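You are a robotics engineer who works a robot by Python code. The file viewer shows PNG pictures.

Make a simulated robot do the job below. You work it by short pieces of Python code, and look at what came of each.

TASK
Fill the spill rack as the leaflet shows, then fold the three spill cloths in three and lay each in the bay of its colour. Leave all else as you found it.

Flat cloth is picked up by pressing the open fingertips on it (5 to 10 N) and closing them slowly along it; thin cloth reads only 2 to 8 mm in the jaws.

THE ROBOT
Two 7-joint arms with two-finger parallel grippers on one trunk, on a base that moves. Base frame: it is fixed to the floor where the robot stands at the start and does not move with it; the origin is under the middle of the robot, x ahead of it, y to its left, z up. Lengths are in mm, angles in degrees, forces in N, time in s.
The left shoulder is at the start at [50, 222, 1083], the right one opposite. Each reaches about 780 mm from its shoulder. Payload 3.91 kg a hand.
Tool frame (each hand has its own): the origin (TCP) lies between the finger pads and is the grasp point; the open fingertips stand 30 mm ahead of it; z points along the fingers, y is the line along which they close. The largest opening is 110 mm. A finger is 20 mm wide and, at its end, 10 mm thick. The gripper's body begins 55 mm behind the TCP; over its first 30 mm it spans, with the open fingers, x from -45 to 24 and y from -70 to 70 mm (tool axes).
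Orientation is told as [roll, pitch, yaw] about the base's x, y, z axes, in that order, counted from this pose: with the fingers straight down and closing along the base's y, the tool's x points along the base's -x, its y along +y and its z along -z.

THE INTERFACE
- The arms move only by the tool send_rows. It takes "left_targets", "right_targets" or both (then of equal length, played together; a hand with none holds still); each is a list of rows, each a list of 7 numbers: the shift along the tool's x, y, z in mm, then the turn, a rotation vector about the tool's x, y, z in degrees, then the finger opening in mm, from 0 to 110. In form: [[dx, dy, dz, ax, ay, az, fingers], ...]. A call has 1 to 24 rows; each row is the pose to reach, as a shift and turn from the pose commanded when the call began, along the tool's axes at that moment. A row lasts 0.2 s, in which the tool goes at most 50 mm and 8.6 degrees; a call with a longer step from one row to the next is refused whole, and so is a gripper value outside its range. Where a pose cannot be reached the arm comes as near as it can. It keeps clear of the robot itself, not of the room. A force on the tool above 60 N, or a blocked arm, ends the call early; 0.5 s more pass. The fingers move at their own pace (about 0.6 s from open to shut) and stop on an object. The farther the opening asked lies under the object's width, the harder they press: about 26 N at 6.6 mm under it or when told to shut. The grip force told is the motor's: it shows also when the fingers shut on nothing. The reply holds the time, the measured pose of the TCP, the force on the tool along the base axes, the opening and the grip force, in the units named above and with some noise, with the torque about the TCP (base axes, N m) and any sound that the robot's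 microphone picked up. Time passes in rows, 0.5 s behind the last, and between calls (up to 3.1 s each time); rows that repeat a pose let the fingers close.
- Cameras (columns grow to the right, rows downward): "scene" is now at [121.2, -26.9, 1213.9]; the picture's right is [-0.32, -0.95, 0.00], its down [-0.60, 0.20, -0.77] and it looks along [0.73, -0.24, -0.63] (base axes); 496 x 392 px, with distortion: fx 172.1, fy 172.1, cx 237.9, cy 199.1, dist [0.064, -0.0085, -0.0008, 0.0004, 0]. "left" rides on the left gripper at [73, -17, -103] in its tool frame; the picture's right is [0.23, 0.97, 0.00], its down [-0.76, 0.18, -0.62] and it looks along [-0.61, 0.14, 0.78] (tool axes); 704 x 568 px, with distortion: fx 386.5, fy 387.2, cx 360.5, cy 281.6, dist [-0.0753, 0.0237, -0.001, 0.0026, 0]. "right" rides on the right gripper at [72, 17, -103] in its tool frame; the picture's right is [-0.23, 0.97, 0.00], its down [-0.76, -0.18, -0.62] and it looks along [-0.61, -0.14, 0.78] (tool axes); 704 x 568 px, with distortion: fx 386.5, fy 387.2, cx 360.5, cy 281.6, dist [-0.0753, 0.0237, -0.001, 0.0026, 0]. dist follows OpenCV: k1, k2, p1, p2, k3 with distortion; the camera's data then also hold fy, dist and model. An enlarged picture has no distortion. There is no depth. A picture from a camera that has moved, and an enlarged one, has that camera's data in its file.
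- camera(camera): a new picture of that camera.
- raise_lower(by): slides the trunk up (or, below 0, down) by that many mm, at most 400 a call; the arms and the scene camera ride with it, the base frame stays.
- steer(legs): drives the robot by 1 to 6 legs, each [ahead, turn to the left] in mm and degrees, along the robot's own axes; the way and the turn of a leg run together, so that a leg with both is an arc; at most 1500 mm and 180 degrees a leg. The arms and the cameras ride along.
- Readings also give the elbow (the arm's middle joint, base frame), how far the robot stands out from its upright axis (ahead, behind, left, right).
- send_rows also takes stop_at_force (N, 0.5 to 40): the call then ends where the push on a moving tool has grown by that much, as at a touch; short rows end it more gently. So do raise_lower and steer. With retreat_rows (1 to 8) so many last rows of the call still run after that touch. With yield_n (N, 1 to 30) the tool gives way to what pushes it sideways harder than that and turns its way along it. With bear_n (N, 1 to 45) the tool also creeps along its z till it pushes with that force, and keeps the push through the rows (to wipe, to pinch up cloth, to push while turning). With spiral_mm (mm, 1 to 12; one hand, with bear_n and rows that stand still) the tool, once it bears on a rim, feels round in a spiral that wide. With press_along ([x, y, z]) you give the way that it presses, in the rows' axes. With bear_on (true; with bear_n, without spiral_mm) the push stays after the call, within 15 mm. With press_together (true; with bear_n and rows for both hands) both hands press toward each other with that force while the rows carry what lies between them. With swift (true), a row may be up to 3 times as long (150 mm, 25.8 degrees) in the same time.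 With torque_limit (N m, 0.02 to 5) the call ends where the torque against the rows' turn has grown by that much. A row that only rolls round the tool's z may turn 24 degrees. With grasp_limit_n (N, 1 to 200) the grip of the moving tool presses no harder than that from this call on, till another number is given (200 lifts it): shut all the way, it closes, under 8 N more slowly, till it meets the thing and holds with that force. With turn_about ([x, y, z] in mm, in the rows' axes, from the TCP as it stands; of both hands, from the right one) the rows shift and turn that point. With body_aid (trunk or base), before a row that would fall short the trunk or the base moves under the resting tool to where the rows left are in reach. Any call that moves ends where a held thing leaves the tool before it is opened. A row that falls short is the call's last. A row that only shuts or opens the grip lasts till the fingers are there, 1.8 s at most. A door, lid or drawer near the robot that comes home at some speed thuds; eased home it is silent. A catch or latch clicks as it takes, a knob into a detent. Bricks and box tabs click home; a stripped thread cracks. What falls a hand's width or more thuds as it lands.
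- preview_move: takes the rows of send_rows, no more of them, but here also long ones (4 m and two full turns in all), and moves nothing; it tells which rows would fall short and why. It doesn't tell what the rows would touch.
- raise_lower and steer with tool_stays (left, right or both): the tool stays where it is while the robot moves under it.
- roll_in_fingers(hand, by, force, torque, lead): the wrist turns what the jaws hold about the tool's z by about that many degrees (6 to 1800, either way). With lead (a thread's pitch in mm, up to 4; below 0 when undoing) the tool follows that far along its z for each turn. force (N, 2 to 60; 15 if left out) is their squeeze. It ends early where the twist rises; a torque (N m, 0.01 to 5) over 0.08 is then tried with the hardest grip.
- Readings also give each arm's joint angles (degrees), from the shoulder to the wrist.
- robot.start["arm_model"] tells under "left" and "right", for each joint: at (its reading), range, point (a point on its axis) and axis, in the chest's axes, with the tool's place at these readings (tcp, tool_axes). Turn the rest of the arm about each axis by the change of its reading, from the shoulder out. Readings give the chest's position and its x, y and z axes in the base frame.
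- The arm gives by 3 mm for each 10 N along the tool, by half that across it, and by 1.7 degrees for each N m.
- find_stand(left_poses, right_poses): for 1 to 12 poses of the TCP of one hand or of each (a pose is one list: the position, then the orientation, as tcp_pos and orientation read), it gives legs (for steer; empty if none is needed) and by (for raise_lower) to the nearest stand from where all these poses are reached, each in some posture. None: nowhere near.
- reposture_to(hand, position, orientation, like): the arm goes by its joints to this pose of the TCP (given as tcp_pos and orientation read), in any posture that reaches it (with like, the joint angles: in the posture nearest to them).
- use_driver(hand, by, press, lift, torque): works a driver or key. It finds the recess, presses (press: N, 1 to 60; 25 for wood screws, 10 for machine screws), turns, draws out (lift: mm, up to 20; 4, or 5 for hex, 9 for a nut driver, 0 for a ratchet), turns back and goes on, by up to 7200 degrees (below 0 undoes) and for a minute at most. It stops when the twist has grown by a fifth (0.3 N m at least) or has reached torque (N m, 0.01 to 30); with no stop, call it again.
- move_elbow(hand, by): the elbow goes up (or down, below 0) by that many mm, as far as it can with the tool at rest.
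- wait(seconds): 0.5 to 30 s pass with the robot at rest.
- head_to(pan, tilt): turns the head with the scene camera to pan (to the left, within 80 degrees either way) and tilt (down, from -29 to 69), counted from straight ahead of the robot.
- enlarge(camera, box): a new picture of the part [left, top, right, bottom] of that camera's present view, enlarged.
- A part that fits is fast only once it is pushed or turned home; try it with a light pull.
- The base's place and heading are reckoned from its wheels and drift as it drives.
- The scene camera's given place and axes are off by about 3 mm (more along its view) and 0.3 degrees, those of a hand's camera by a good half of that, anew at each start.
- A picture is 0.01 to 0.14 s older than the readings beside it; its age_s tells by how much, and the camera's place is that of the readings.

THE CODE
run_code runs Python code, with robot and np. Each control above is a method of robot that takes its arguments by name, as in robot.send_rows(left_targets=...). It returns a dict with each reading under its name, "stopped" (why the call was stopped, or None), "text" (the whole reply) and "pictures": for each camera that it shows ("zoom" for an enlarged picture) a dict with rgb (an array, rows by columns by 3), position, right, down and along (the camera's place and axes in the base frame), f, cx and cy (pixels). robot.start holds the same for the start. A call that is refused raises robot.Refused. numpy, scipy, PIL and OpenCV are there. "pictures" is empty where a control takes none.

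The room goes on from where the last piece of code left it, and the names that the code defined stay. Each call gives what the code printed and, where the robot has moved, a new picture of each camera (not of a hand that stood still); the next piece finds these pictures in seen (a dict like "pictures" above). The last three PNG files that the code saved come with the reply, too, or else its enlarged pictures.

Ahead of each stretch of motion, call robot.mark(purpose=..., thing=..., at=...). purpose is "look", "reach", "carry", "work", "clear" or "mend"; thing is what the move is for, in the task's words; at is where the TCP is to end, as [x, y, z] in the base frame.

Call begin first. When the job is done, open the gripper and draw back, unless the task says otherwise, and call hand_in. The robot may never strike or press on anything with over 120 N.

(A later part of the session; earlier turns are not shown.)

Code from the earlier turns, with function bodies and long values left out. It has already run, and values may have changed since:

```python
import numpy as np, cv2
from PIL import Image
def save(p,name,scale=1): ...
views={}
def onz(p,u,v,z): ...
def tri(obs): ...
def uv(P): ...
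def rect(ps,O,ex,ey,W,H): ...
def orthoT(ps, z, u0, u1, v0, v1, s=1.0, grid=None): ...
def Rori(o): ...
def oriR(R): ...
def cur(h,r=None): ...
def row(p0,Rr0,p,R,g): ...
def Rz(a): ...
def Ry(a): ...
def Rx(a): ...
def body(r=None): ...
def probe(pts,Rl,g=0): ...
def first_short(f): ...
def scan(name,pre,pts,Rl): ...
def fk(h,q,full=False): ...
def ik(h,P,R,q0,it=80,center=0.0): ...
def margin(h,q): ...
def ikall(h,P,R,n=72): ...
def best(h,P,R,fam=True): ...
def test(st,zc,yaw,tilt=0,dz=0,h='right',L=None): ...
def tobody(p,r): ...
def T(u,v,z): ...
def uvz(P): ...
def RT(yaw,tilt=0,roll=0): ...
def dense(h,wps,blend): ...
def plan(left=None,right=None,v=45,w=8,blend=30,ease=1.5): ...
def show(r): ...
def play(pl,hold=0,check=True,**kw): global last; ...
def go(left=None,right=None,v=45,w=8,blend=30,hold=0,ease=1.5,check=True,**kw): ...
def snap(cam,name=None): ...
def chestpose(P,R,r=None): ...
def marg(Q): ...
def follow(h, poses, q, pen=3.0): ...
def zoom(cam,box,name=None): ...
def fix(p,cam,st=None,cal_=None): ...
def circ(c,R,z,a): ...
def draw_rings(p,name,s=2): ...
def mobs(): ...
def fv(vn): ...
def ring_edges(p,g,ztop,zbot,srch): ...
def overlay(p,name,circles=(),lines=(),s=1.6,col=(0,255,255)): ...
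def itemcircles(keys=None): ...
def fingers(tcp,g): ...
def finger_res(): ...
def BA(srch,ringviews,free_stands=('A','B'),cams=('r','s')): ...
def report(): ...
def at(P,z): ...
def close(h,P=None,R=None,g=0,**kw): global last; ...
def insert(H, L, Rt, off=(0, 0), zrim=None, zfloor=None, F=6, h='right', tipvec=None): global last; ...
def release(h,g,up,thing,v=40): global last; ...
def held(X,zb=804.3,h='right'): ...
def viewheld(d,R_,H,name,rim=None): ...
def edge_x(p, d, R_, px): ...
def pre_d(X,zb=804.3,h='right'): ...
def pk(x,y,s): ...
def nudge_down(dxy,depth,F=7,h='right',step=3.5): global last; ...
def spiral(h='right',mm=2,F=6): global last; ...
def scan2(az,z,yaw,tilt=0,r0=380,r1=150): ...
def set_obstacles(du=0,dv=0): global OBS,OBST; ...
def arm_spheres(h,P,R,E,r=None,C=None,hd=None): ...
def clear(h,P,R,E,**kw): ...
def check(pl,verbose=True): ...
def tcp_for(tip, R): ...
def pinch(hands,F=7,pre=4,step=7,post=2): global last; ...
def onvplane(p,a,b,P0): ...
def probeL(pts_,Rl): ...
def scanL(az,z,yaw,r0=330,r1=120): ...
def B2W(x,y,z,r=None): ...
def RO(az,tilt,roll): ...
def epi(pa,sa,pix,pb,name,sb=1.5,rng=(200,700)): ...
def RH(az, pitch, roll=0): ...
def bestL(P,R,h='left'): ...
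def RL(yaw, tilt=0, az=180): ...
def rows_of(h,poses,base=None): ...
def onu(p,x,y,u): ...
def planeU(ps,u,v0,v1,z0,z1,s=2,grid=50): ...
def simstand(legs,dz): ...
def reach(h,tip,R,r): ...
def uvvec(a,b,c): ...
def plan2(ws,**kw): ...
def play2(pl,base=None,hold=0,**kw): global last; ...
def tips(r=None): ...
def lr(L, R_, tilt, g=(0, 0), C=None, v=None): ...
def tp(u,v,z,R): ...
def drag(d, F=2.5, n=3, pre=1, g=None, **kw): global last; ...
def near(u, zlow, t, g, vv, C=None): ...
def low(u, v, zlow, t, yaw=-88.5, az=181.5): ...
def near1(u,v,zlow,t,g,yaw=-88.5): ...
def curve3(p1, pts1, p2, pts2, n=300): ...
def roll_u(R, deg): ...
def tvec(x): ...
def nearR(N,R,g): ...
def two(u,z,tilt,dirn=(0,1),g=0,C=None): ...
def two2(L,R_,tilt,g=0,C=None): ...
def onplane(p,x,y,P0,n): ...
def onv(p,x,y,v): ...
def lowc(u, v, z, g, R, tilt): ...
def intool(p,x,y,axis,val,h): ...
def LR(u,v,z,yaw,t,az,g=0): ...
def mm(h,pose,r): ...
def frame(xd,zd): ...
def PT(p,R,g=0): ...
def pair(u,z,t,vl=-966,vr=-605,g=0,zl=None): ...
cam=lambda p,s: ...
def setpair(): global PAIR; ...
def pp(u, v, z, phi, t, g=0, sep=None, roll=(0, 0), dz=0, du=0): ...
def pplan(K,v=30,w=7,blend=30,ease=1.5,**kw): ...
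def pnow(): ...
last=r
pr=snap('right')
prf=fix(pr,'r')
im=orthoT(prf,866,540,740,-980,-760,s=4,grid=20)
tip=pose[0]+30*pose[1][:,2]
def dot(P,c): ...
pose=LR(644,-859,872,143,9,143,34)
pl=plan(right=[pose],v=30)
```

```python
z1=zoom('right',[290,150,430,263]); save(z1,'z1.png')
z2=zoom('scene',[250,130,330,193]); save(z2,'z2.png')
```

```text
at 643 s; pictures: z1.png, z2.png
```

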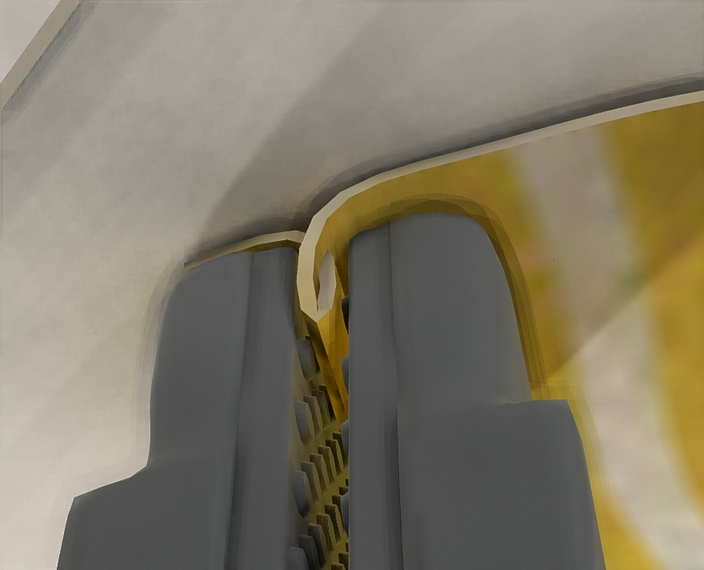

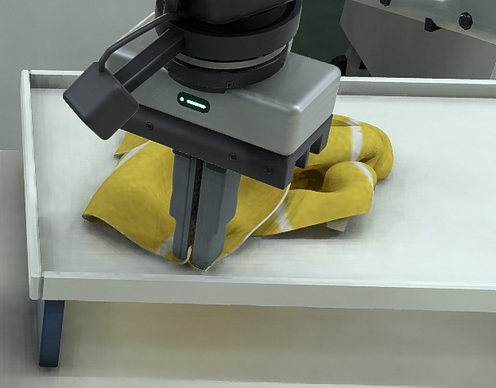

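```python
w=[LR(655,-856,892,147,8,146,0),LR(690,-838,893,160,6,158,0),LR(698,-834,881,162,5,160,0)]
print([mm('right',x,last) for x in w])
robot.mark(purpose='carry',thing='yellow cloth corner',at=w[-1][0].round().tolist())
pl=plan(right=w,v=22,w=6,blend=15); check(pl)
r=play2(pl); print(tips())
z2=zoom('scene',[250,130,340,201]); save(z2,'z2.png',1.5)
```

```text
[(566, 31, -117), (531, 35, -122), (525, 36, -123)]
right rows 6 clear (70, 'shelf', 'body') row 1 margin 26 end q [101.0, 31.0, -114.0, 61.0, -77.0, 77.0, -123.0] elbow [ 952.7 -681.6 1145.6]
t645.1 | L [957.0, -1351.2, 926.4] ori [-24.2, 3.7, -77.3] F [-0.1, 0.0, 0.2] g 25.9/0N | R [700.5, -834.8, 909.5] ori [-0.5, -5.0, 162.2] F [0.2, -0.5, 3.2] g 2.3/26N  ["right joints allow a turn about the tool's z of: [300.0, -50.0]", 'stops so far: 1']
{'left': [944.6, -1352.1, 899.1], 'right': [698.1, -833.7, 879.6]}
at 645 s; pictures: scene, right, z2.png
```

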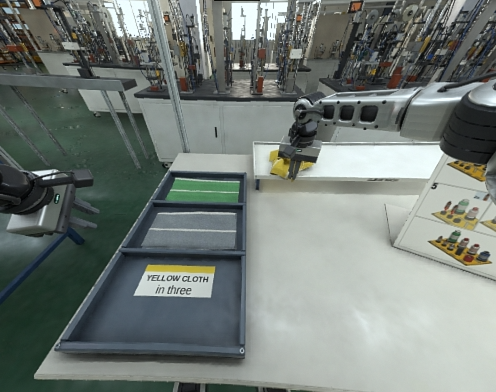

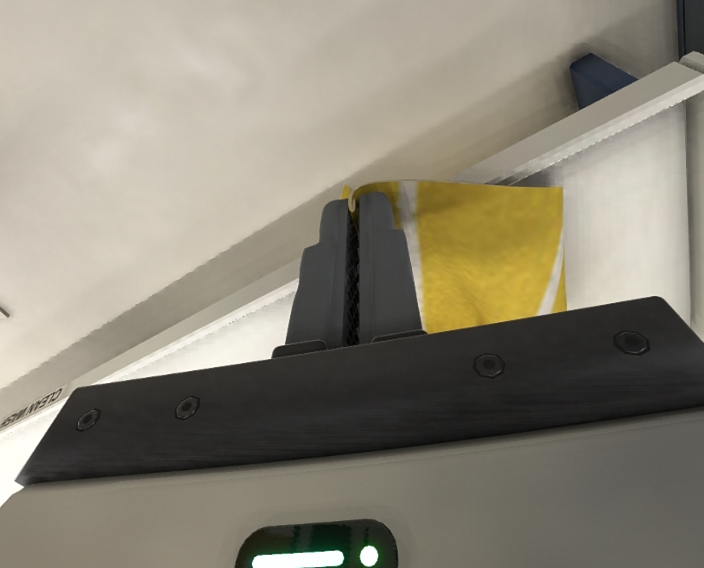

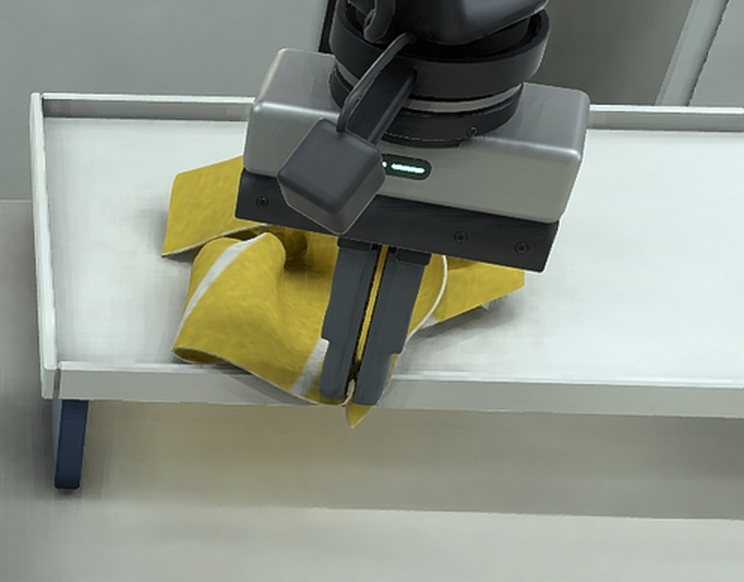

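```python
w=[LR(698,-834,884,162,5,160,14),LR(700,-834,905,160,6,160,32),LR(722,-838,925,120,25,163,34),LR(745,-842,905,78,45,167,34)]
print([mm('right',x,last) for x in w])
robot.mark(purpose='reach',thing='yellow cloth long edge at the corner',at=w[-1][0].round().tolist())
pl=plan(right=w,v=np.array([6,20,30,30]),w=8,blend=15); check(pl)
r=play2(pl); print(tips())
```

```text
[(525, 36, -123), (520, 35, -120), (437, 38, -56), (359, 31, 12)]
right rows 15 clear (78, 'shelf', 'body') row 1 margin 31 end q [103.0, 46.0, -114.0, 112.0, -133.0, 78.0, 10.0] elbow [ 981.5 -613.4 1142.1]
t648.6 | L [956.8, -1351.0, 926.2] ori [-24.2, 3.7, -77.3] F [0.1, -0.2, 0.9] g 25.9/0N | R [766.1, -848.1, 924.9] ori [44.7, -0.7, 77.5] F [-0.3, 0.3, 0.1] g 33.1/0N  ["right joints allow a turn about the tool's z of: [200.0, -200.0]", 'stops so far: 1']
{'left': [944.4, -1352.0, 898.9], 'right': [745.5, -843.3, 903.6]}
at 649 s; pictures: scene, right
```

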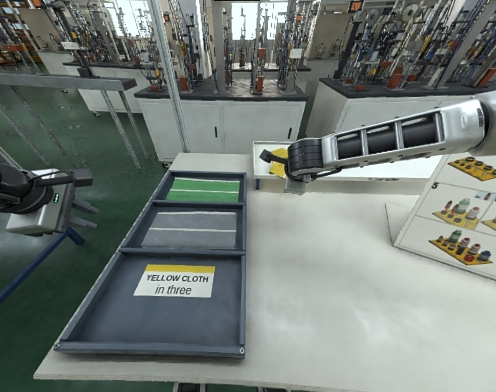

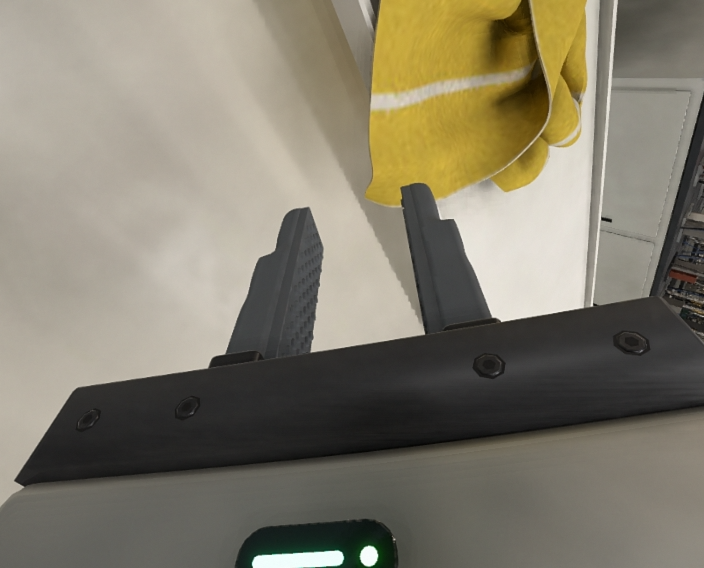

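```python
z1=zoom('right',[320,70,520,231],'yr1'); save(z1,'z1.png',1.3)
z2=zoom('scene',[255,140,325,196],'ys1'); save(z2,'z2.png',1.5)
pl_=snap('left','yl1'); save(pl_,'z3.png')
```

```text
at 649 s; pictures: z1.png, z2.png, z3.png
```

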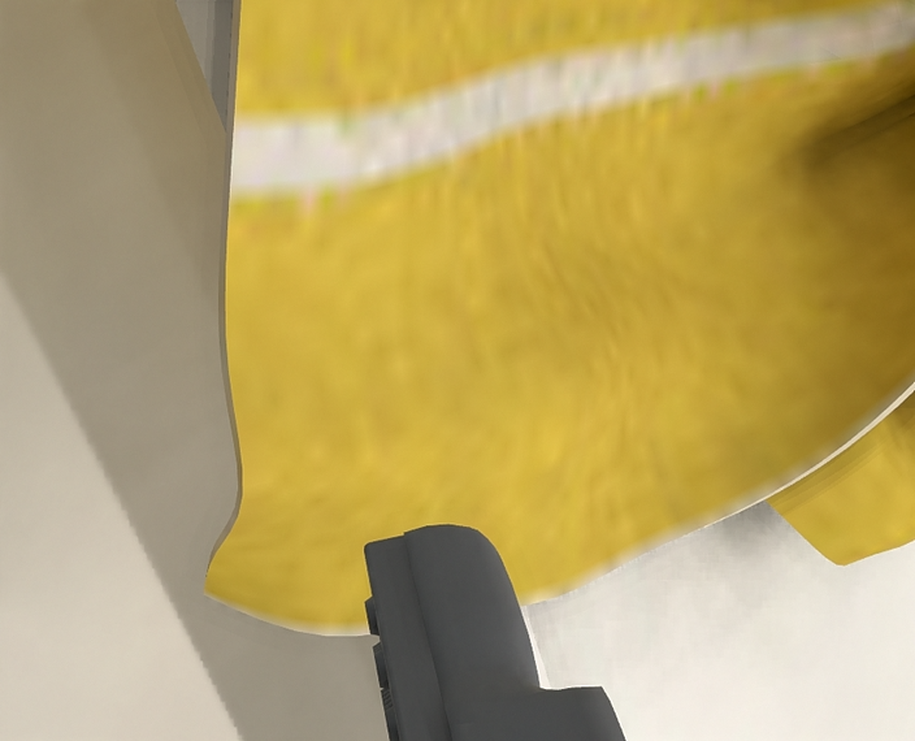

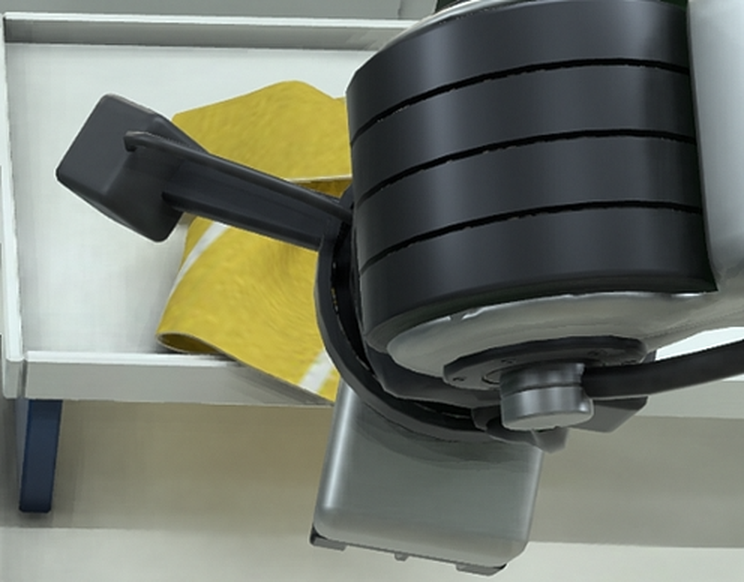

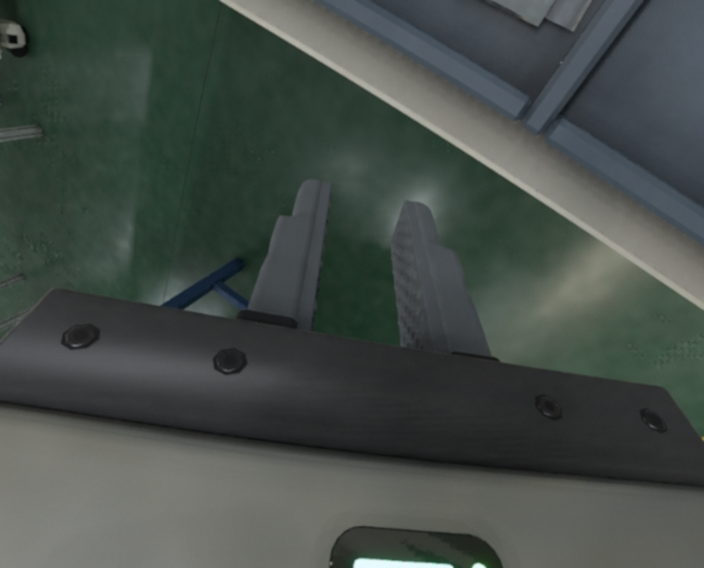

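```python
R1=fix(views['yr1'],'r'); S1=fix(views['ys1'],'s')
X,e=tri([(R1,*pk(232,160,1.3)),(S1,*pk(310,390,1.5))]); print('stripe end',uvz(X),e)
for nm,px in [('corner',(206,594)),('edge dent',(241,490)),('edge',(225,310)),('stripe',(232,160)),('hem1',(280,626)),('hem2',(360,635)),('hem3',(530,602)),('hem4',(760,500))]:
    print(nm,[uvz(onz(R1,*pk(*px,1.3),z)).tolist() for z in (885,878,871,864,857)])
print(uvz(R1['position']))
```

```text
stripe end [ 693.8 -858.7  871.5] [0.5, 0.5]
corner [[728.0, -833.6, 885.0], [723.4, -828.0, 878.0], [718.8, -822.3, 871.0], [714.2, -816.7, 864.0], [709.6, -811.1, 857.0]]
edge dent [[719.0, -839.6, 885.0], [713.9, -834.3, 878.0], [708.8, -829.0, 871.0], [703.6, -823.7, 864.0], [698.5, -818.4, 857.0]]
edge [[712.6, -855.7, 885.0], [707.1, -851.3, 878.0], [701.6, -846.9, 871.0], [696.2, -842.5, 864.0], [690.7, -838.1, 857.0]]
stripe [[705.6, -866.5, 885.0], [699.7, -862.7, 878.0], [693.8, -859.0, 871.0], [687.9, -855.2, 864.0], [682.0, -851.4, 857.0]]
hem1 [[721.2, -823.4, 885.0], [716.2, -817.2, 878.0], [711.2, -810.9, 871.0], [706.2, -804.7, 864.0], [701.2, -798.5, 857.0]]
hem2 [[711.6, -813.7, 885.0], [706.1, -807.0, 878.0], [700.5, -800.2, 871.0], [695.0, -793.4, 864.0], [689.4, -786.6, 857.0]]
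hem3 [[685.0, -795.9, 885.0], [677.9, -788.1, 878.0], [670.9, -780.3, 871.0], [663.8, -772.5, 864.0], [656.7, -764.7, 857.0]]
hem4 [[636.2, -773.2, 885.0], [626.4, -764.1, 878.0], [616.5, -755.0, 871.0], [606.7, -745.9, 864.0], [596.9, -736.9, 857.0]]
[ 809.2 -933.  1008.2]
at 649 s; pictures: none, as the robot has not moved
```

```python
w=[LR(735,-826,873,70,68,160,44)]
print([mm('right',x,last) for x in w])
robot.mark(purpose='reach',thing='yellow cloth long edge at the corner',at=w[-1][0].round().tolist())
pl=plan(right=w,v=30,w=7); check(pl)
```

```text
[(365, 24, -50)]
right rows 5 clear (83, 'bays', 'cam') row 5 margin 6 end q [99.0, 35.0, -131.0, 111.0, -158.0, 91.0, 39.0] elbow [ 955.6 -664.1 1125.2]
at 649 s; pictures: none, as the robot has not moved
```

```python
print([j['range'] for j in robot.start['arm_model']['right']['joints']] if 'joints' in robot.start['arm_model']['right'] else robot.start['arm_model']['right'])
print(last['right_joint angles'])
for t in (58,62,66,70):
    w=[LR(735,-826,873,70,t,160,44),LR(690,-810,866,70,t,160,44),LR(697,-812,877,70,t,160,0)]
    pl=plan(right=w,v=30,w=7); print(t); check(pl)
    f=robot.preview_move(right_targets=rows_of('right',pl['right'])); print(f['text'][:300])
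```

```text
{'at': [106.67, 50.27, -69.7, 112.84, -65.3, 115.16, -109.87], 'range': [[-66.0, 170.0], [-23.0, 147.0], [-147.0, 147.0], [2.0, 144.0], [-164.0, 164.0], [-115.0, 115.0], [-172.0, 172.0]], 'point': [[50.0, -157.8, 0.0], [50.0, -222.2, 0.0], [104.7, -290.9, 16.4], [244.0, -439.1, 65.3], [288.3, -370.2, 112.2], [348.5, -203.6, 195.6], [348.5, -203.5, 140.6]], 'axis': [[0.0, -1.0, 0.0], [0.2869, 0.0, -0.958], [0.6123, -0.7691, 0.1833], [-0.5247, -0.2218, 0.8219], [0.3074, 0.851, 0.4259], [-0.9405, 0.3399, -0.0002], [0.0004, 0.0006, -1.0]], 'slides': [False, False, False, False, False, False, False], 'tcp': [348.5, -203.5, 5.6], 'tool_axes': [[-1.0, -0.0001, -0.0004], [-0.0001, 1.0, 0.0006], [0.0004, 0.0006, -1.0]]}
[109.2, 43.4, -121.8, 112.6, -130.6, 74.0, 14.3]
58
right rows 6 clear (79, 'shelf', 'body') row 5 margin 16 end q [103.0, 38.0, -128.0, 104.0, -147.0, 76.0, 28.0] elbow [ 964.9 -646.  1141.8]
every row is in reach
62
right rows 7 clear (80, 'shelf', 'body') row 6 margin 11 end q [102.0, 37.0, -130.0, 104.0, -152.0, 78.0, 32.0] elbow [ 962.  -652.  1139.3]
every row is in reach
66
right rows 7 clear (80, 'shelf', 'body') row 6 margin 6 end q [100.0, 37.0, -130.0, 104.0, -157.0, 82.0, 34.0] elbow [ 959.8 -654.4 1129.7]
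every row is in reach
70
right rows 8 clear (80, 'bays', 'cam') row 6 margin 4 end q [100.0, 34.0, -133.0, 104.0, -159.0, 84.0, 39.0] elbow [ 955.6 -665.9 1131.6]
every row is in reach
at 649 s; pictures: scene
```

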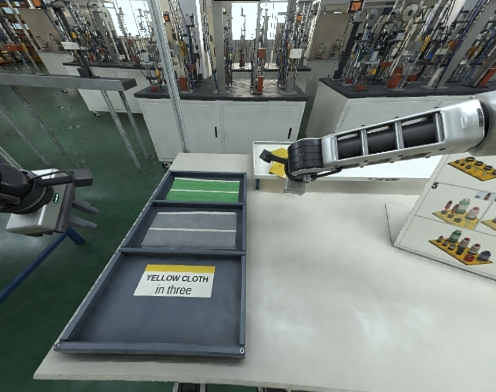

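```python
w=[LR(738,-825,874,70,62,160,44)]
robot.mark(purpose='reach',thing='yellow cloth long edge at the corner',at=w[-1][0].round().tolist())
pl=plan(right=w,v=30,w=7); r=play2(pl); print(tips())
```

```text
t650.1 | L [956.8, -1351.0, 926.2] ori [-24.3, 3.7, -77.3] F [0.2, -0.4, 0.2] g 25.9/0N | R [763.0, -832.4, 888.6] ori [62.3, 0.1, 70.0] F [-0.3, -0.6, 0.4] g 44.1/0N  ["right joints allow a turn about the tool's z of: [150.0, -220.0]", 'stops so far: 1']
{'left': [944.3, -1352.0, 898.9], 'right': [738.0, -823.4, 874.7]}
at 650 s; pictures: scene, right
```

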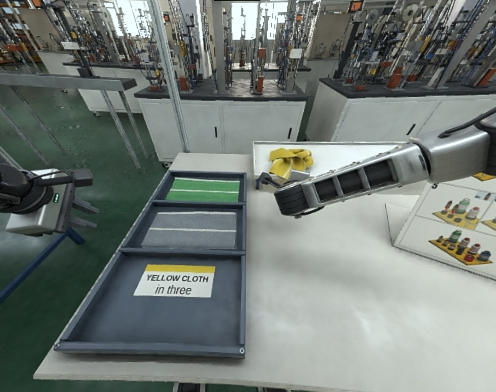

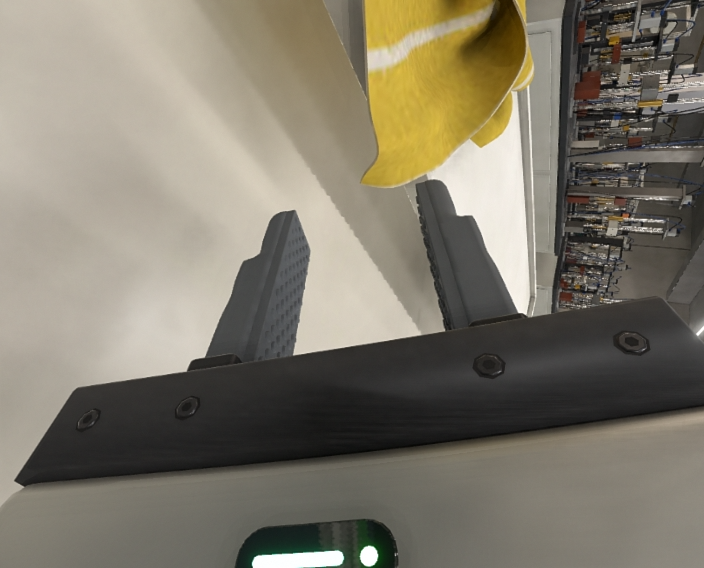

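```python
z1=zoom('right',[280,80,500,257],'yr2'); save(z1,'z1.png',1.3)
```

```text
at 650 s; pictures: z1.png
```

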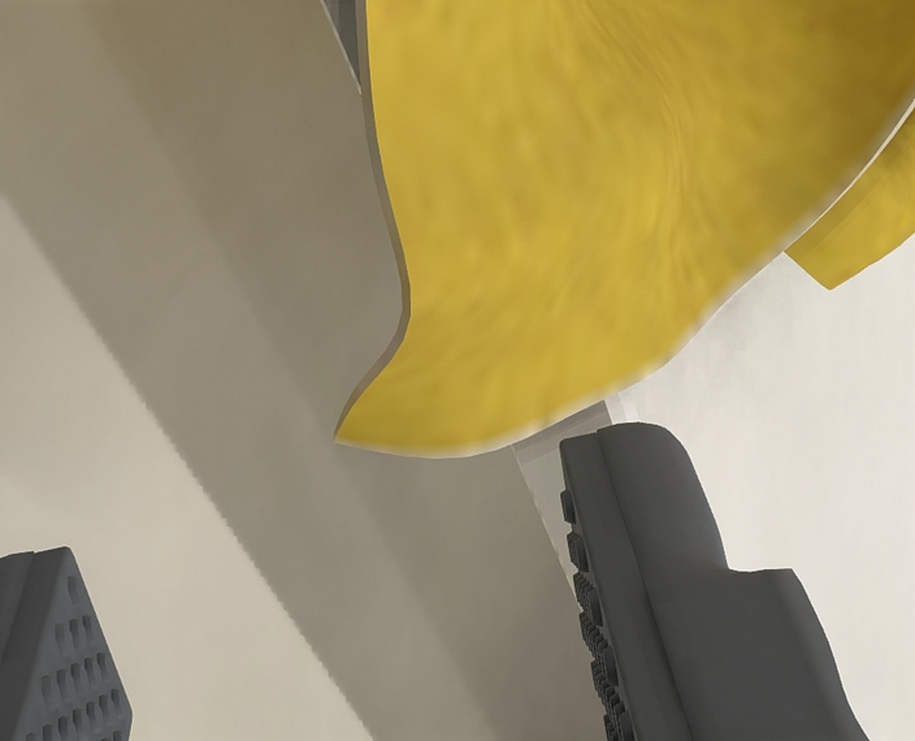

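```python
R2=fix(views['yr2'],'r')
s=lambda L:[pk(x,y,1.3) for x,y in L]
X,e=tri([(R1,*pk(206,594,1.3)),(R2,*pk(335,440,1.3))]); print('corner',uvz(X),e)
X,e=tri([(R1,*pk(241,490,1.3)),(R2,*pk(409,315,1.3))]); print('dent',uvz(X),e)
E1=s([(206,594),(212,565),(232,528),(241,490),(240,450),(230,380),(225,310),(228,230),(232,160),(238,60)])
E2=s([(335,440),(352,408),(385,370),(404,340),(410,300),(402,240),(384,170),(373,100),(368,30)])
for x in curve3(R2,E2,R1,E1): print(x)
H1=s([(206,594),(245,614),(280,626),(320,634),(360,635),(440,625),(530,602),(640,555),(760,500)])
H2=s([(335,440),(385,452),(440,458),(500,448),(560,420),(610,398),(665,360),(720,303)])
print()
for x in curve3(R2,H2,R1,H1): print(x)
print(uvz(R2['position']))
```

```text
corner [ 706.8 -807.3  852.6] [0.2, 0.2]
dent [ 709.2 -828.6  871.1] [0.6, 0.6]
([706.8, -807.3, 852.6], 0.2, 0)
([708.6, -814.0, 858.4], 0.0, 12)
([710.9, -822.1, 866.6], 0.0, 29)
([711.1, -826.3, 870.5], 0.0, 43)
([709.3, -829.8, 871.8], 0.0, 62)
([707.3, -835.4, 872.3], 0.0, 91)
([704.8, -841.5, 871.8], 0.0, 126)
([702.6, -847.3, 872.1], 0.0, 159)
([700.0, -852.5, 872.7], 0.0, 192)

([704.0, -803.9, 850.0], 0.0, 5)
([702.0, -799.7, 854.4], 0.0, 30)
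([696.4, -792.7, 857.4], 0.2, 61)
([709.3, -808.9, 875.0], 0.1, 62)
([733.9, -839.6, 898.2], 0.0, 21)
([742.1, -850.6, 907.5], 0.0, 6)
([677.9, -789.9, 880.8], 0.0, 179)
([659.4, -781.5, 881.5], 0.0, 231)
[ 816.3 -928.1  948.4]
at 650 s; pictures: none, as the robot has not moved
```

```python
def lowa(u,v,z,g,yaw,t,az):
    a=np.radians(az); tt=np.radians(t); n=np.array([np.cos(tt)*np.cos(a),np.cos(tt)*np.sin(a),np.sin(tt)])
    c=np.array([u,v,z])+g/2*n; return LR(*c,yaw,t,az,g)
w=[lowa(722,-817.5,843,54,70,62,160),lowa(693,-807,840,54,70,62,160)]
robot.mark(purpose='reach',thing='yellow cloth long edge at the corner',at=w[-1][0].round().tolist())
pl=plan(right=w,v=18,w=7,blend=8); check(pl)
r=play2(pl,stop_at_force=None) if False else play2(pl); print(tips())
z1=zoom('right',[250,120,490,313],'yr3'); save(z1,'z1.png',1.3)
```

```text
right rows 5 clear (64, 'shelf', 'body') row 5 margin 10 end q [99.0, 38.0, -128.0, 100.0, -154.0, 76.0, 30.0] elbow [ 961.8 -648.3 1125.1]
t652.1 | L [956.8, -1351.0, 926.2] ori [-24.3, 3.7, -77.3] F [-0.6, 0.4, -0.3] g 25.9/0N | R [707.8, -813.4, 876.6] ori [61.6, -0.1, 70.0] F [-0.3, 0.0, 0.0] g 54.4/0N  ["right joints allow a turn about the tool's z of: [150.0, -210.0]", 'stops so far: 1']
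{'left': [944.3, -1352.0, 898.9], 'right': [683.0, -804.3, 862.3]}
at 652 s; pictures: scene, right, z1.png
```

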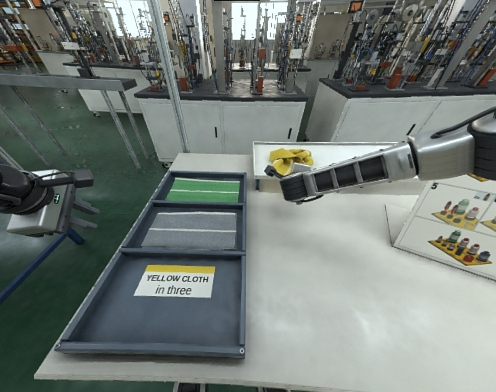

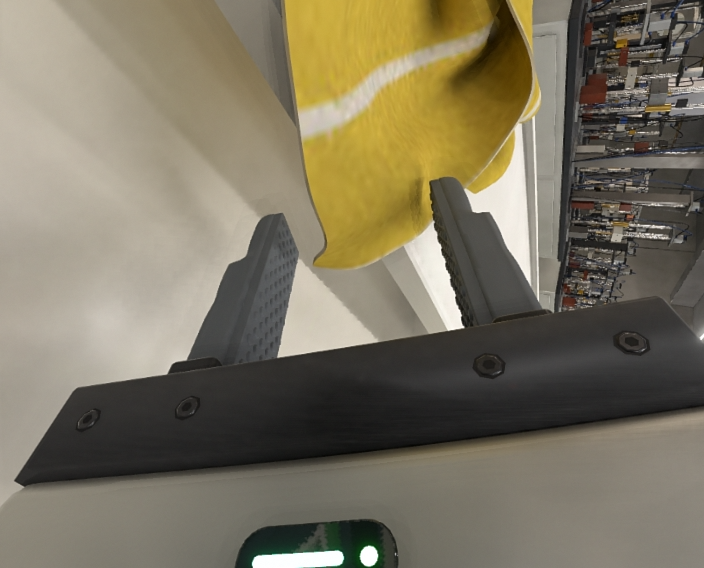

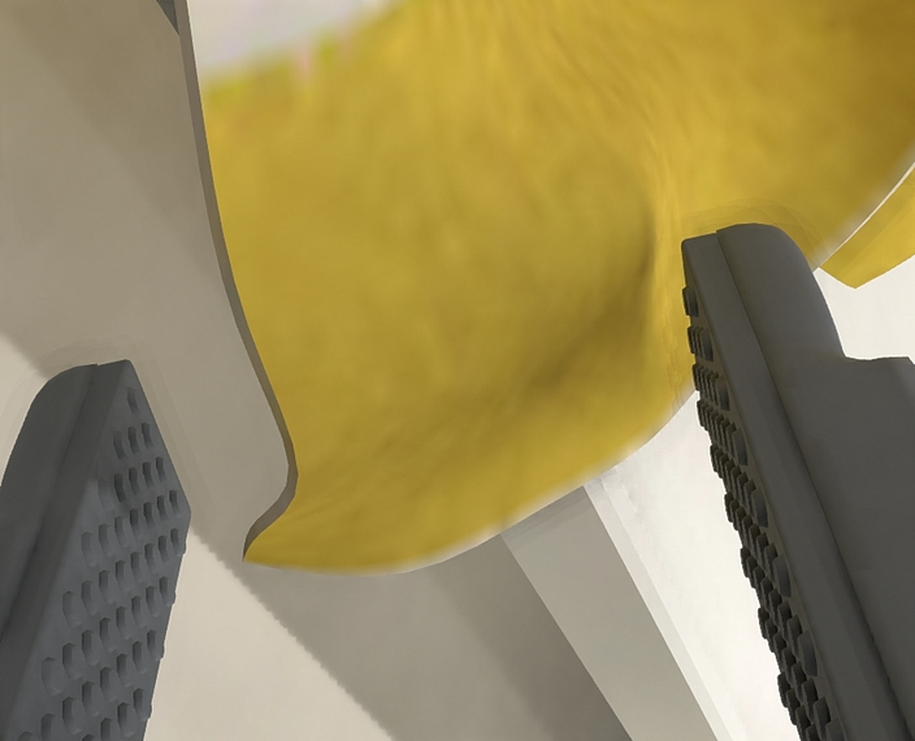

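```python
w=[lowa(694,-810,846,47,70,62,160),lowa(695.5,-809.5,852,40,70,62,160),lowa(697,-808.5,858,33,70,62,160),lowa(698.5,-807.5,864,24,70,62,160),lowa(699,-807,870,14,70,62,160),lowa(699,-807,875,6,70,62,160),lowa(699,-807,877,0,70,62,160)]
r=play2({'right':w},hold=1); print(tips())
z1=zoom('right',[270,130,450,275],'yr4'); save(z1,'z1.png',1.3)
```

```text
t653.8 | L [956.8, -1351.0, 926.2] ori [-24.3, 3.7, -77.3] F [-0.8, 0.8, -0.3] g 25.9/0N | R [721.5, -814.4, 891.8] ori [62.3, 0.3, 69.8] F [0.4, 0.2, -1.1] g 2.5/9N  ["right joints allow a turn about the tool's z of: [150.0, -210.0]", 'stops so far: 1']
{'left': [944.3, -1352.0, 898.9], 'right': [696.5, -805.3, 877.9]}
at 654 s; pictures: scene, right, z1.png
```

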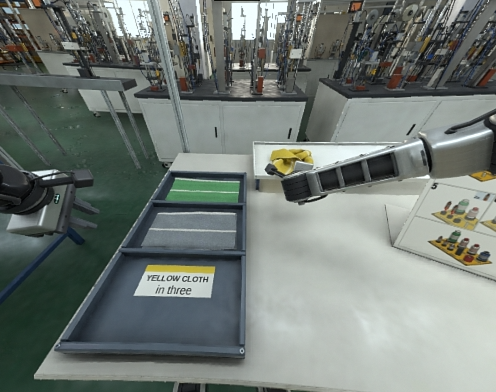

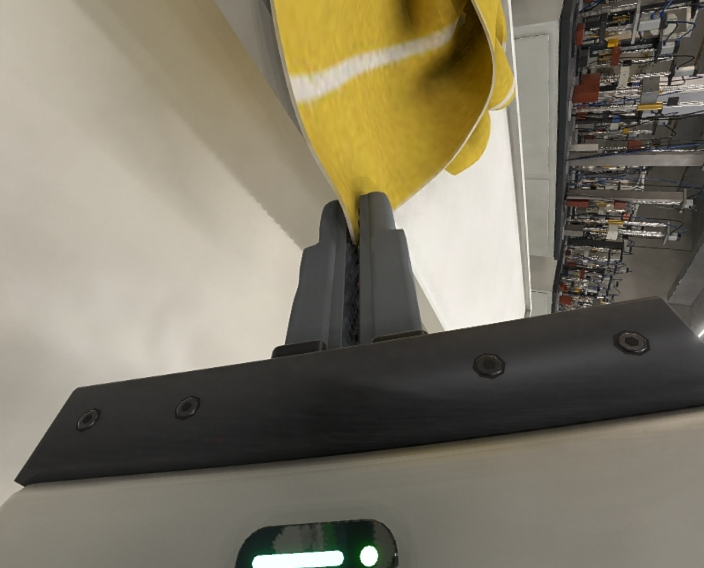

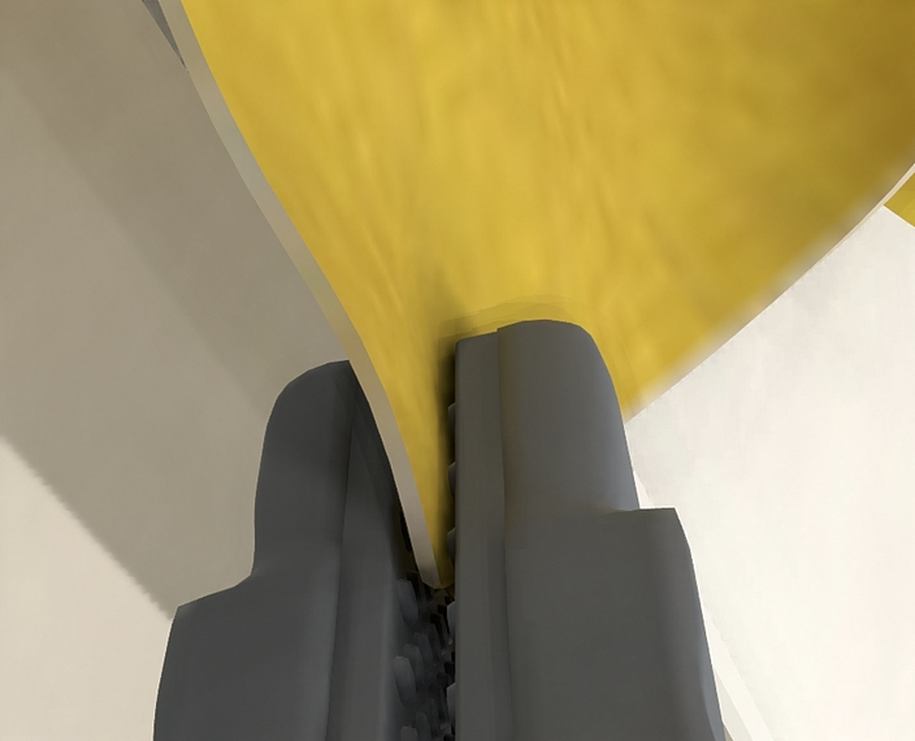

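```python
R4=fix(views['yr4'],'r'); P,R=cur('right')
def intool(p,x,y,h='right',yy=0):
    P,R=p['tcp'] if 'tcp' in p else cur(h); X=onplane(p,x,y,P+yy*R[:,1],R[:,1]); return (R.T@(X-P)).round(1).tolist()
for px in [(438,588),(410,510),(380,410),(340,320)]:
    print(px,[intool(R4,*pk(*px,1.3),yy=y) for y in (-1,0,1)])
print(last['right_joint angles'],last['left_joint angles'],uvz(last['chest position']))
```

```text
(438, 588) [[7.6, -1.0, 2.4], [11.5, -0.0, -3.9], [15.5, 1.0, -10.1]]
(410, 510) [[14.8, -1.0, 0.1], [18.4, 0.0, -6.0], [21.9, 1.0, -12.1]]
(380, 410) [[22.1, -1.0, -0.4], [25.2, -0.0, -6.5], [28.3, 1.0, -12.6]]
(340, 320) [[30.1, -1.0, -5.1], [32.7, -0.0, -10.9], [35.3, 1.0, -16.7]]
[100.6, 39.3, -128.0, 104.8, -153.6, 78.9, 31.0] [99.3, 72.8, -101.0, 120.5, -105.3, 68.4, -37.4] [1329.1 -972.9 1101.2]
at 654 s; pictures: none, as the robot has not moved
```

```python
def onx(p,x,y,xx=10,h='right'):
    P,R=p['tcp'] if 'tcp' in p else cur(h); X=onplane(p,x,y,P+xx*R[:,0],R[:,0]); return (R.T@(X-P)).round(1).tolist()
for px in [(438,588),(457,340),(350,360),(677,510),(177,606)]:
    print(px,onx(R4,*pk(*px,1.3)))
prf=fix(snap('right'),'r')
for yy in (0,-5,-10,-15,-20): print(yy,intool(prf,296,88,yy=yy))
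```

```text
(438, 588) [10.0, -0.4, -1.4]
(457, 340) [10.0, 0.7, 32.0]
(350, 360) [10.0, -7.6, 32.4]
(677, 510) [10.0, 14.7, 2.2]
(177, 606) [10.0, -17.6, 2.4]
0 [60.3, -0.0, -22.4]
-5 [56.1, -5.0, 3.0]
-10 [52.0, -10.0, 28.3]
-15 [47.8, -15.0, 53.7]
-20 [43.6, -20.0, 79.1]
at 654 s; pictures: none, as the robot has not moved
```

```python
for tz in ((825,-950,1300,45),(825,-930,1300,45),(825,-950,1300,55),(825,-950,1300,35)):
    u_,v_,z_,t_=tz
    w=[LR(715,-818,960,74,55,164,0),LR(765,-870,1170,84,48,174,0),LR(u_,v_,z_,90,t_,180,0)]
    print(tz,[mm('right',x,last) for x in w])
    pl=plan(right=w,v=40,w=7,blend=60); check(pl)
    rs=simstand([[-190,-11.7]],0)
    P=w[-1][0]+30*w[-1][1][:,2]
    C0=np.array(last['chest position']); h0=last['robot x, y, heading'][2]
    Pn=np.array(rs['chest position'])+Rz(rs['robot x, y, heading'][2]-h0)@(P-C0)
    print(' after steer',uvz(Pn),uvz(rs['chest position']),rs['robot x, y, heading'][2]+14.8)
```

```text
(825, -950, 1300, 45) [(362, 26, 13), (395, 31, -14), (473, 21, -26)]
right rows 14 clear (96, 'shelf', 'body') row 1 margin 13 end q [146.0, 23.0, -97.0, 80.0, -84.0, 96.0, -26.0] elbow [1057.3 -700.6 1332. ]
 after steer [1027.2 -827.8 1300. ] [1516.2 -952.4 1101.2] 180.10000000000002
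(825, -930, 1300, 45) [(362, 26, 13), (395, 31, -14), (466, 20, -27)]
right rows 13 clear (97, 'shelf', 'body') row 1 margin 14 end q [143.0, 27.0, -92.0, 83.0, -88.0, 100.0, -26.0] elbow [1047.4 -684.7 1318.8]
 after steer [1031.3 -808.2 1300. ] [1516.2 -952.4 1101.2] 180.10000000000002
(825, -950, 1300, 55) [(362, 26, 13), (395, 31, -14), (439, 22, -19)]
right rows 13 clear (97, 'shelf', 'body') row 1 margin 14 end q [144.0, 27.0, -94.0, 91.0, -94.0, 94.0, -19.0] elbow [1053.2 -684.5 1323.5]
 after steer [1027.2 -827.8 1300. ] [1516.2 -952.4 1101.2] 180.10000000000002
(825, -950, 1300, 35) [(362, 26, 13), (395, 31, -14), (508, 18, -34)]
right rows 14 clear (96, 'shelf', 'body') row 1 margin 11 end q [142.0, 19.0, -93.0, 68.0, -80.0, 104.0, -32.0] elbow [1044.9 -723.7 1327.4]
 after steer [1027.2 -827.8 1300. ] [1516.2 -952.4 1101.2] 180.10000000000002
at 654 s; pictures: none, as the robot has not moved
```

```python
w=[LR(715,-818,960,74,55,164,0),LR(765,-870,1170,84,50,174,0),LR(825,-950,1300,90,48,180,0)]
robot.mark(purpose='carry',thing='yellow cloth',at=w[-1][0].round().tolist())
pl=plan(right=w,v=34,w=7,blend=60,ease=2.5); check(pl)
r=play2(pl); print(tips())
```

```text
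right rows 16 clear (91, 'shelf', 'body') row 1 margin 12 end q [144.0, 25.0, -95.0, 84.0, -88.0, 96.0, -23.0] elbow [1053.  -695.5 1327.1]
t657.5 | L [956.6, -1351.0, 926.2] ori [-24.3, 3.7, -77.4] F [0.2, -0.7, 1.0] g 25.9/0N | R [848.6, -950.7, 1319.7] ori [48.0, -0.3, 90.3] F [0.4, 0.4, -0.6] g 2.5/9N  ["right joints allow a turn about the tool's z of: [190.0, -140.0]", 'stops so far: 1']
{'left': [944.2, -1351.9, 898.9], 'right': [826.3, -950.7, 1299.6]}
at 658 s; pictures: scene, right
```

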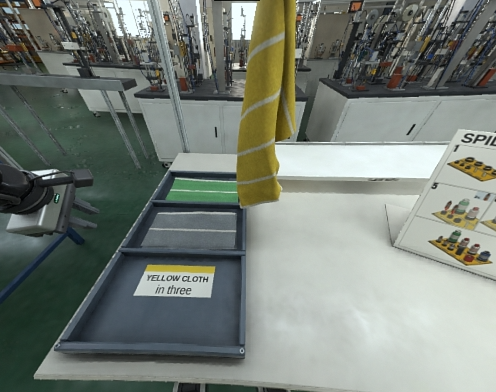

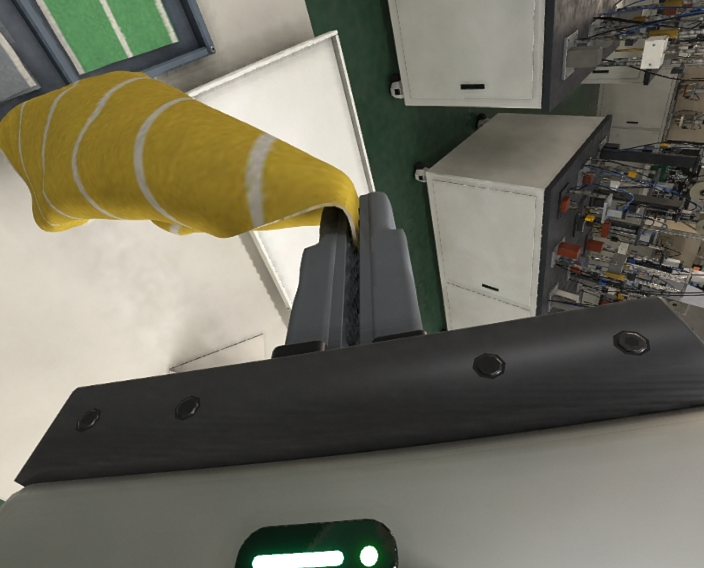

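```python
robot.mark(purpose='carry',thing='yellow cloth',at=(T(1027,-828,1300)-30*RL(78,48,168)[:,2]).round().tolist())
r=robot.steer(legs=[[-190,-11.7]]); last=r; show(r); print(tips(),uvz(r['chest position']),r['robot x, y, heading'][2]+14.8)
```

```text
t660.4 | L [1077.9, -1245.3, 926.5] ori [-24.4, 3.7, -89.2] F [1.5, -0.4, 0.0] g 25.9/0N | R [1053.4, -832.4, 1318.3] ori [47.9, -0.5, 78.3] F [-0.4, 0.2, -0.8] g 2.5/9N  ['stops so far: 1']
{'left': [1065.4, -1243.7, 899.2], 'right': [1031.6, -827.7, 1298.2]} [1520.4 -951.7 1101.1] 180.20000000000002
at 661 s; pictures: scene, right, left
```

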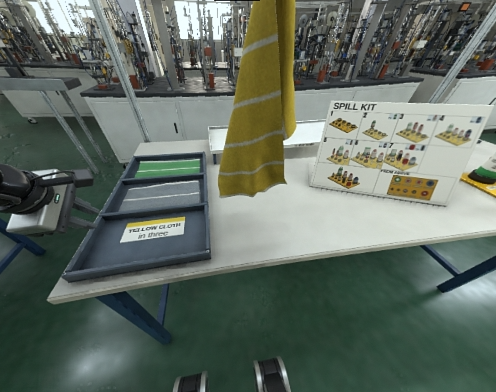

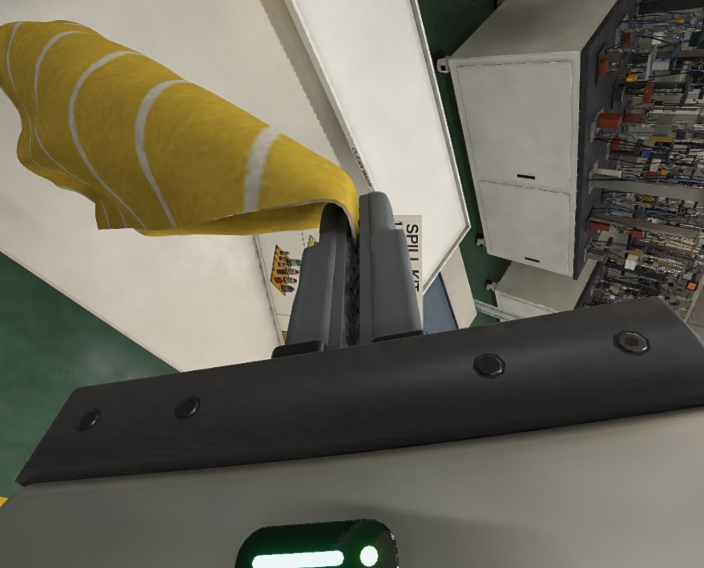

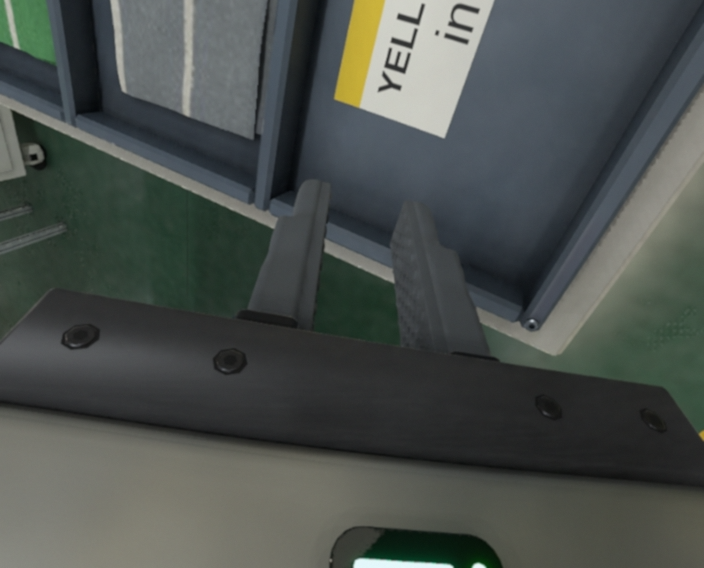

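```python
ps=snap('scene','ys2'); save(ps,'s.png',2)
pr=snap('right','yr5'); save(pr,'r.png',1.3)
z=zoom('scene',[180,0,380,240],'ys2z'); save(z,'z.png',2)
```

```text
at 666 s; pictures: s.png, r.png, z.png
```

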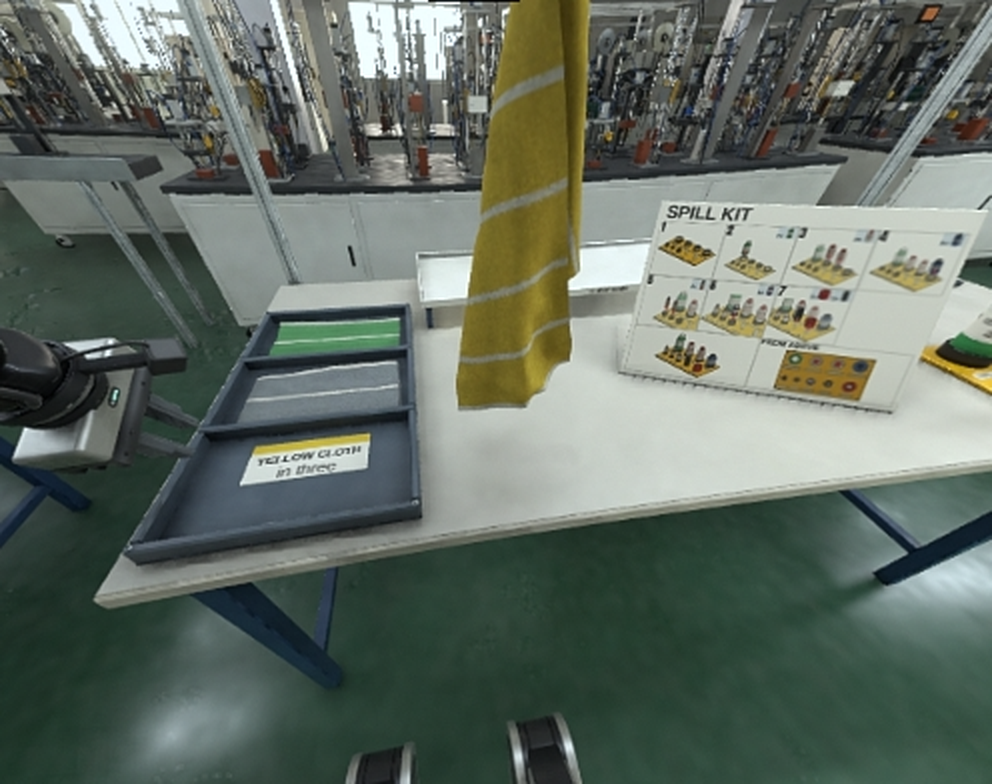

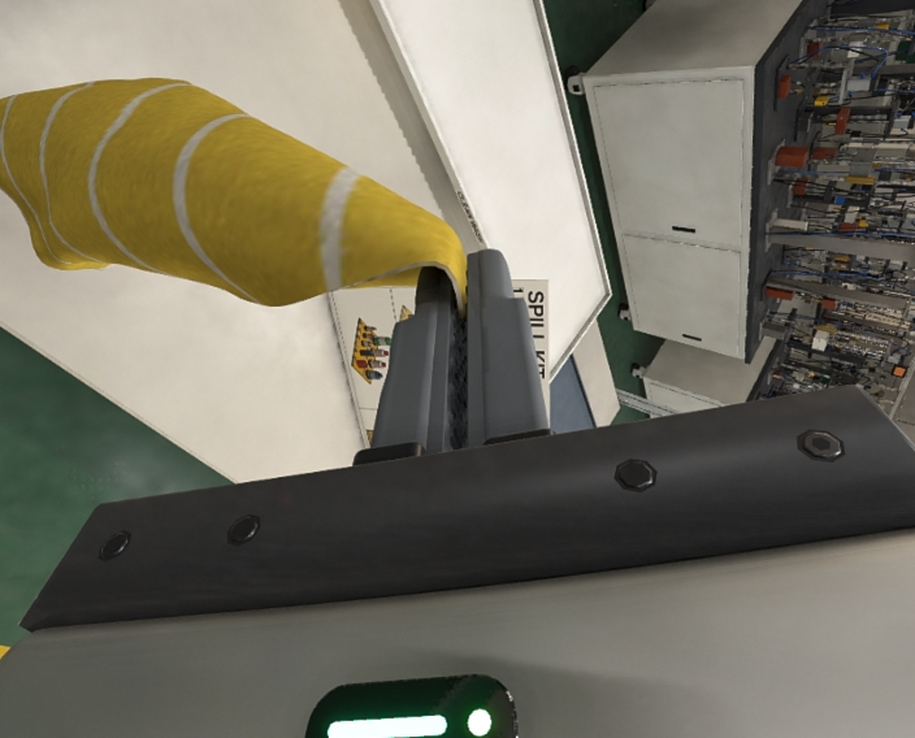

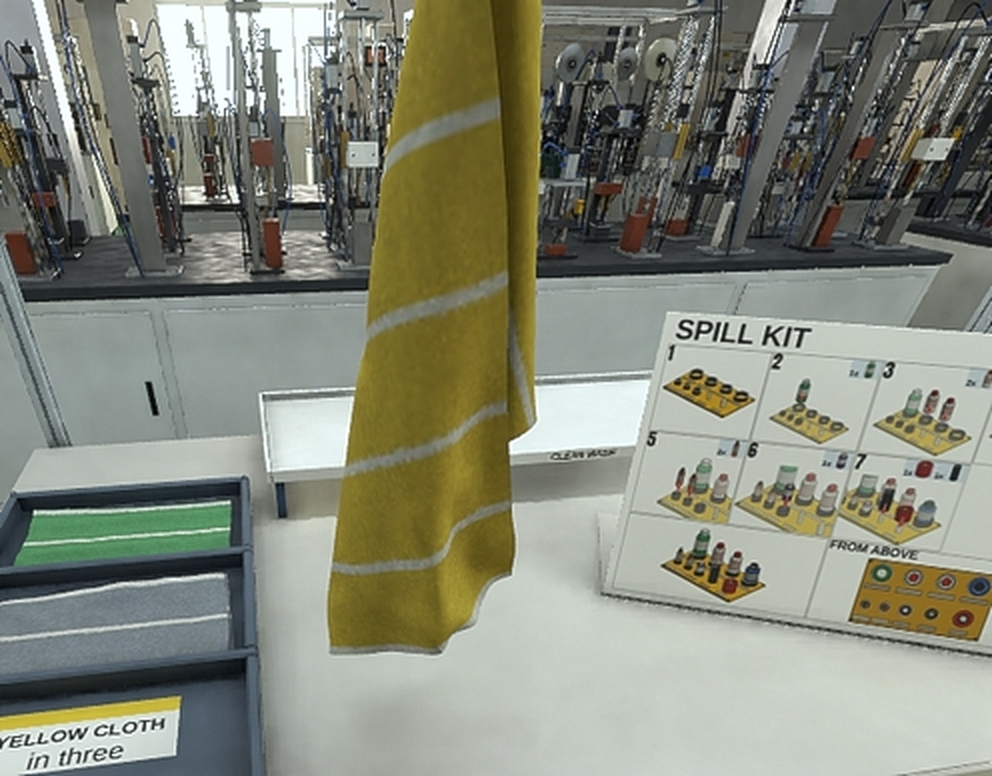

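```python
z=zoom('scene',[220,140,310,212],'ys3'); save(z,'z.png',1.8)
z=zoom('right',[0,120,160,249],'yr6'); save(z,'r.png',1.3)
print(last['left_joint angles'],last['right_joint angles'])
```

```text
[99.4, 72.7, -100.9, 120.5, -105.3, 68.5, -37.4] [145.1, 24.5, -95.7, 83.8, -87.3, 96.0, -23.8]
at 670 s; pictures: z.png, r.png
```

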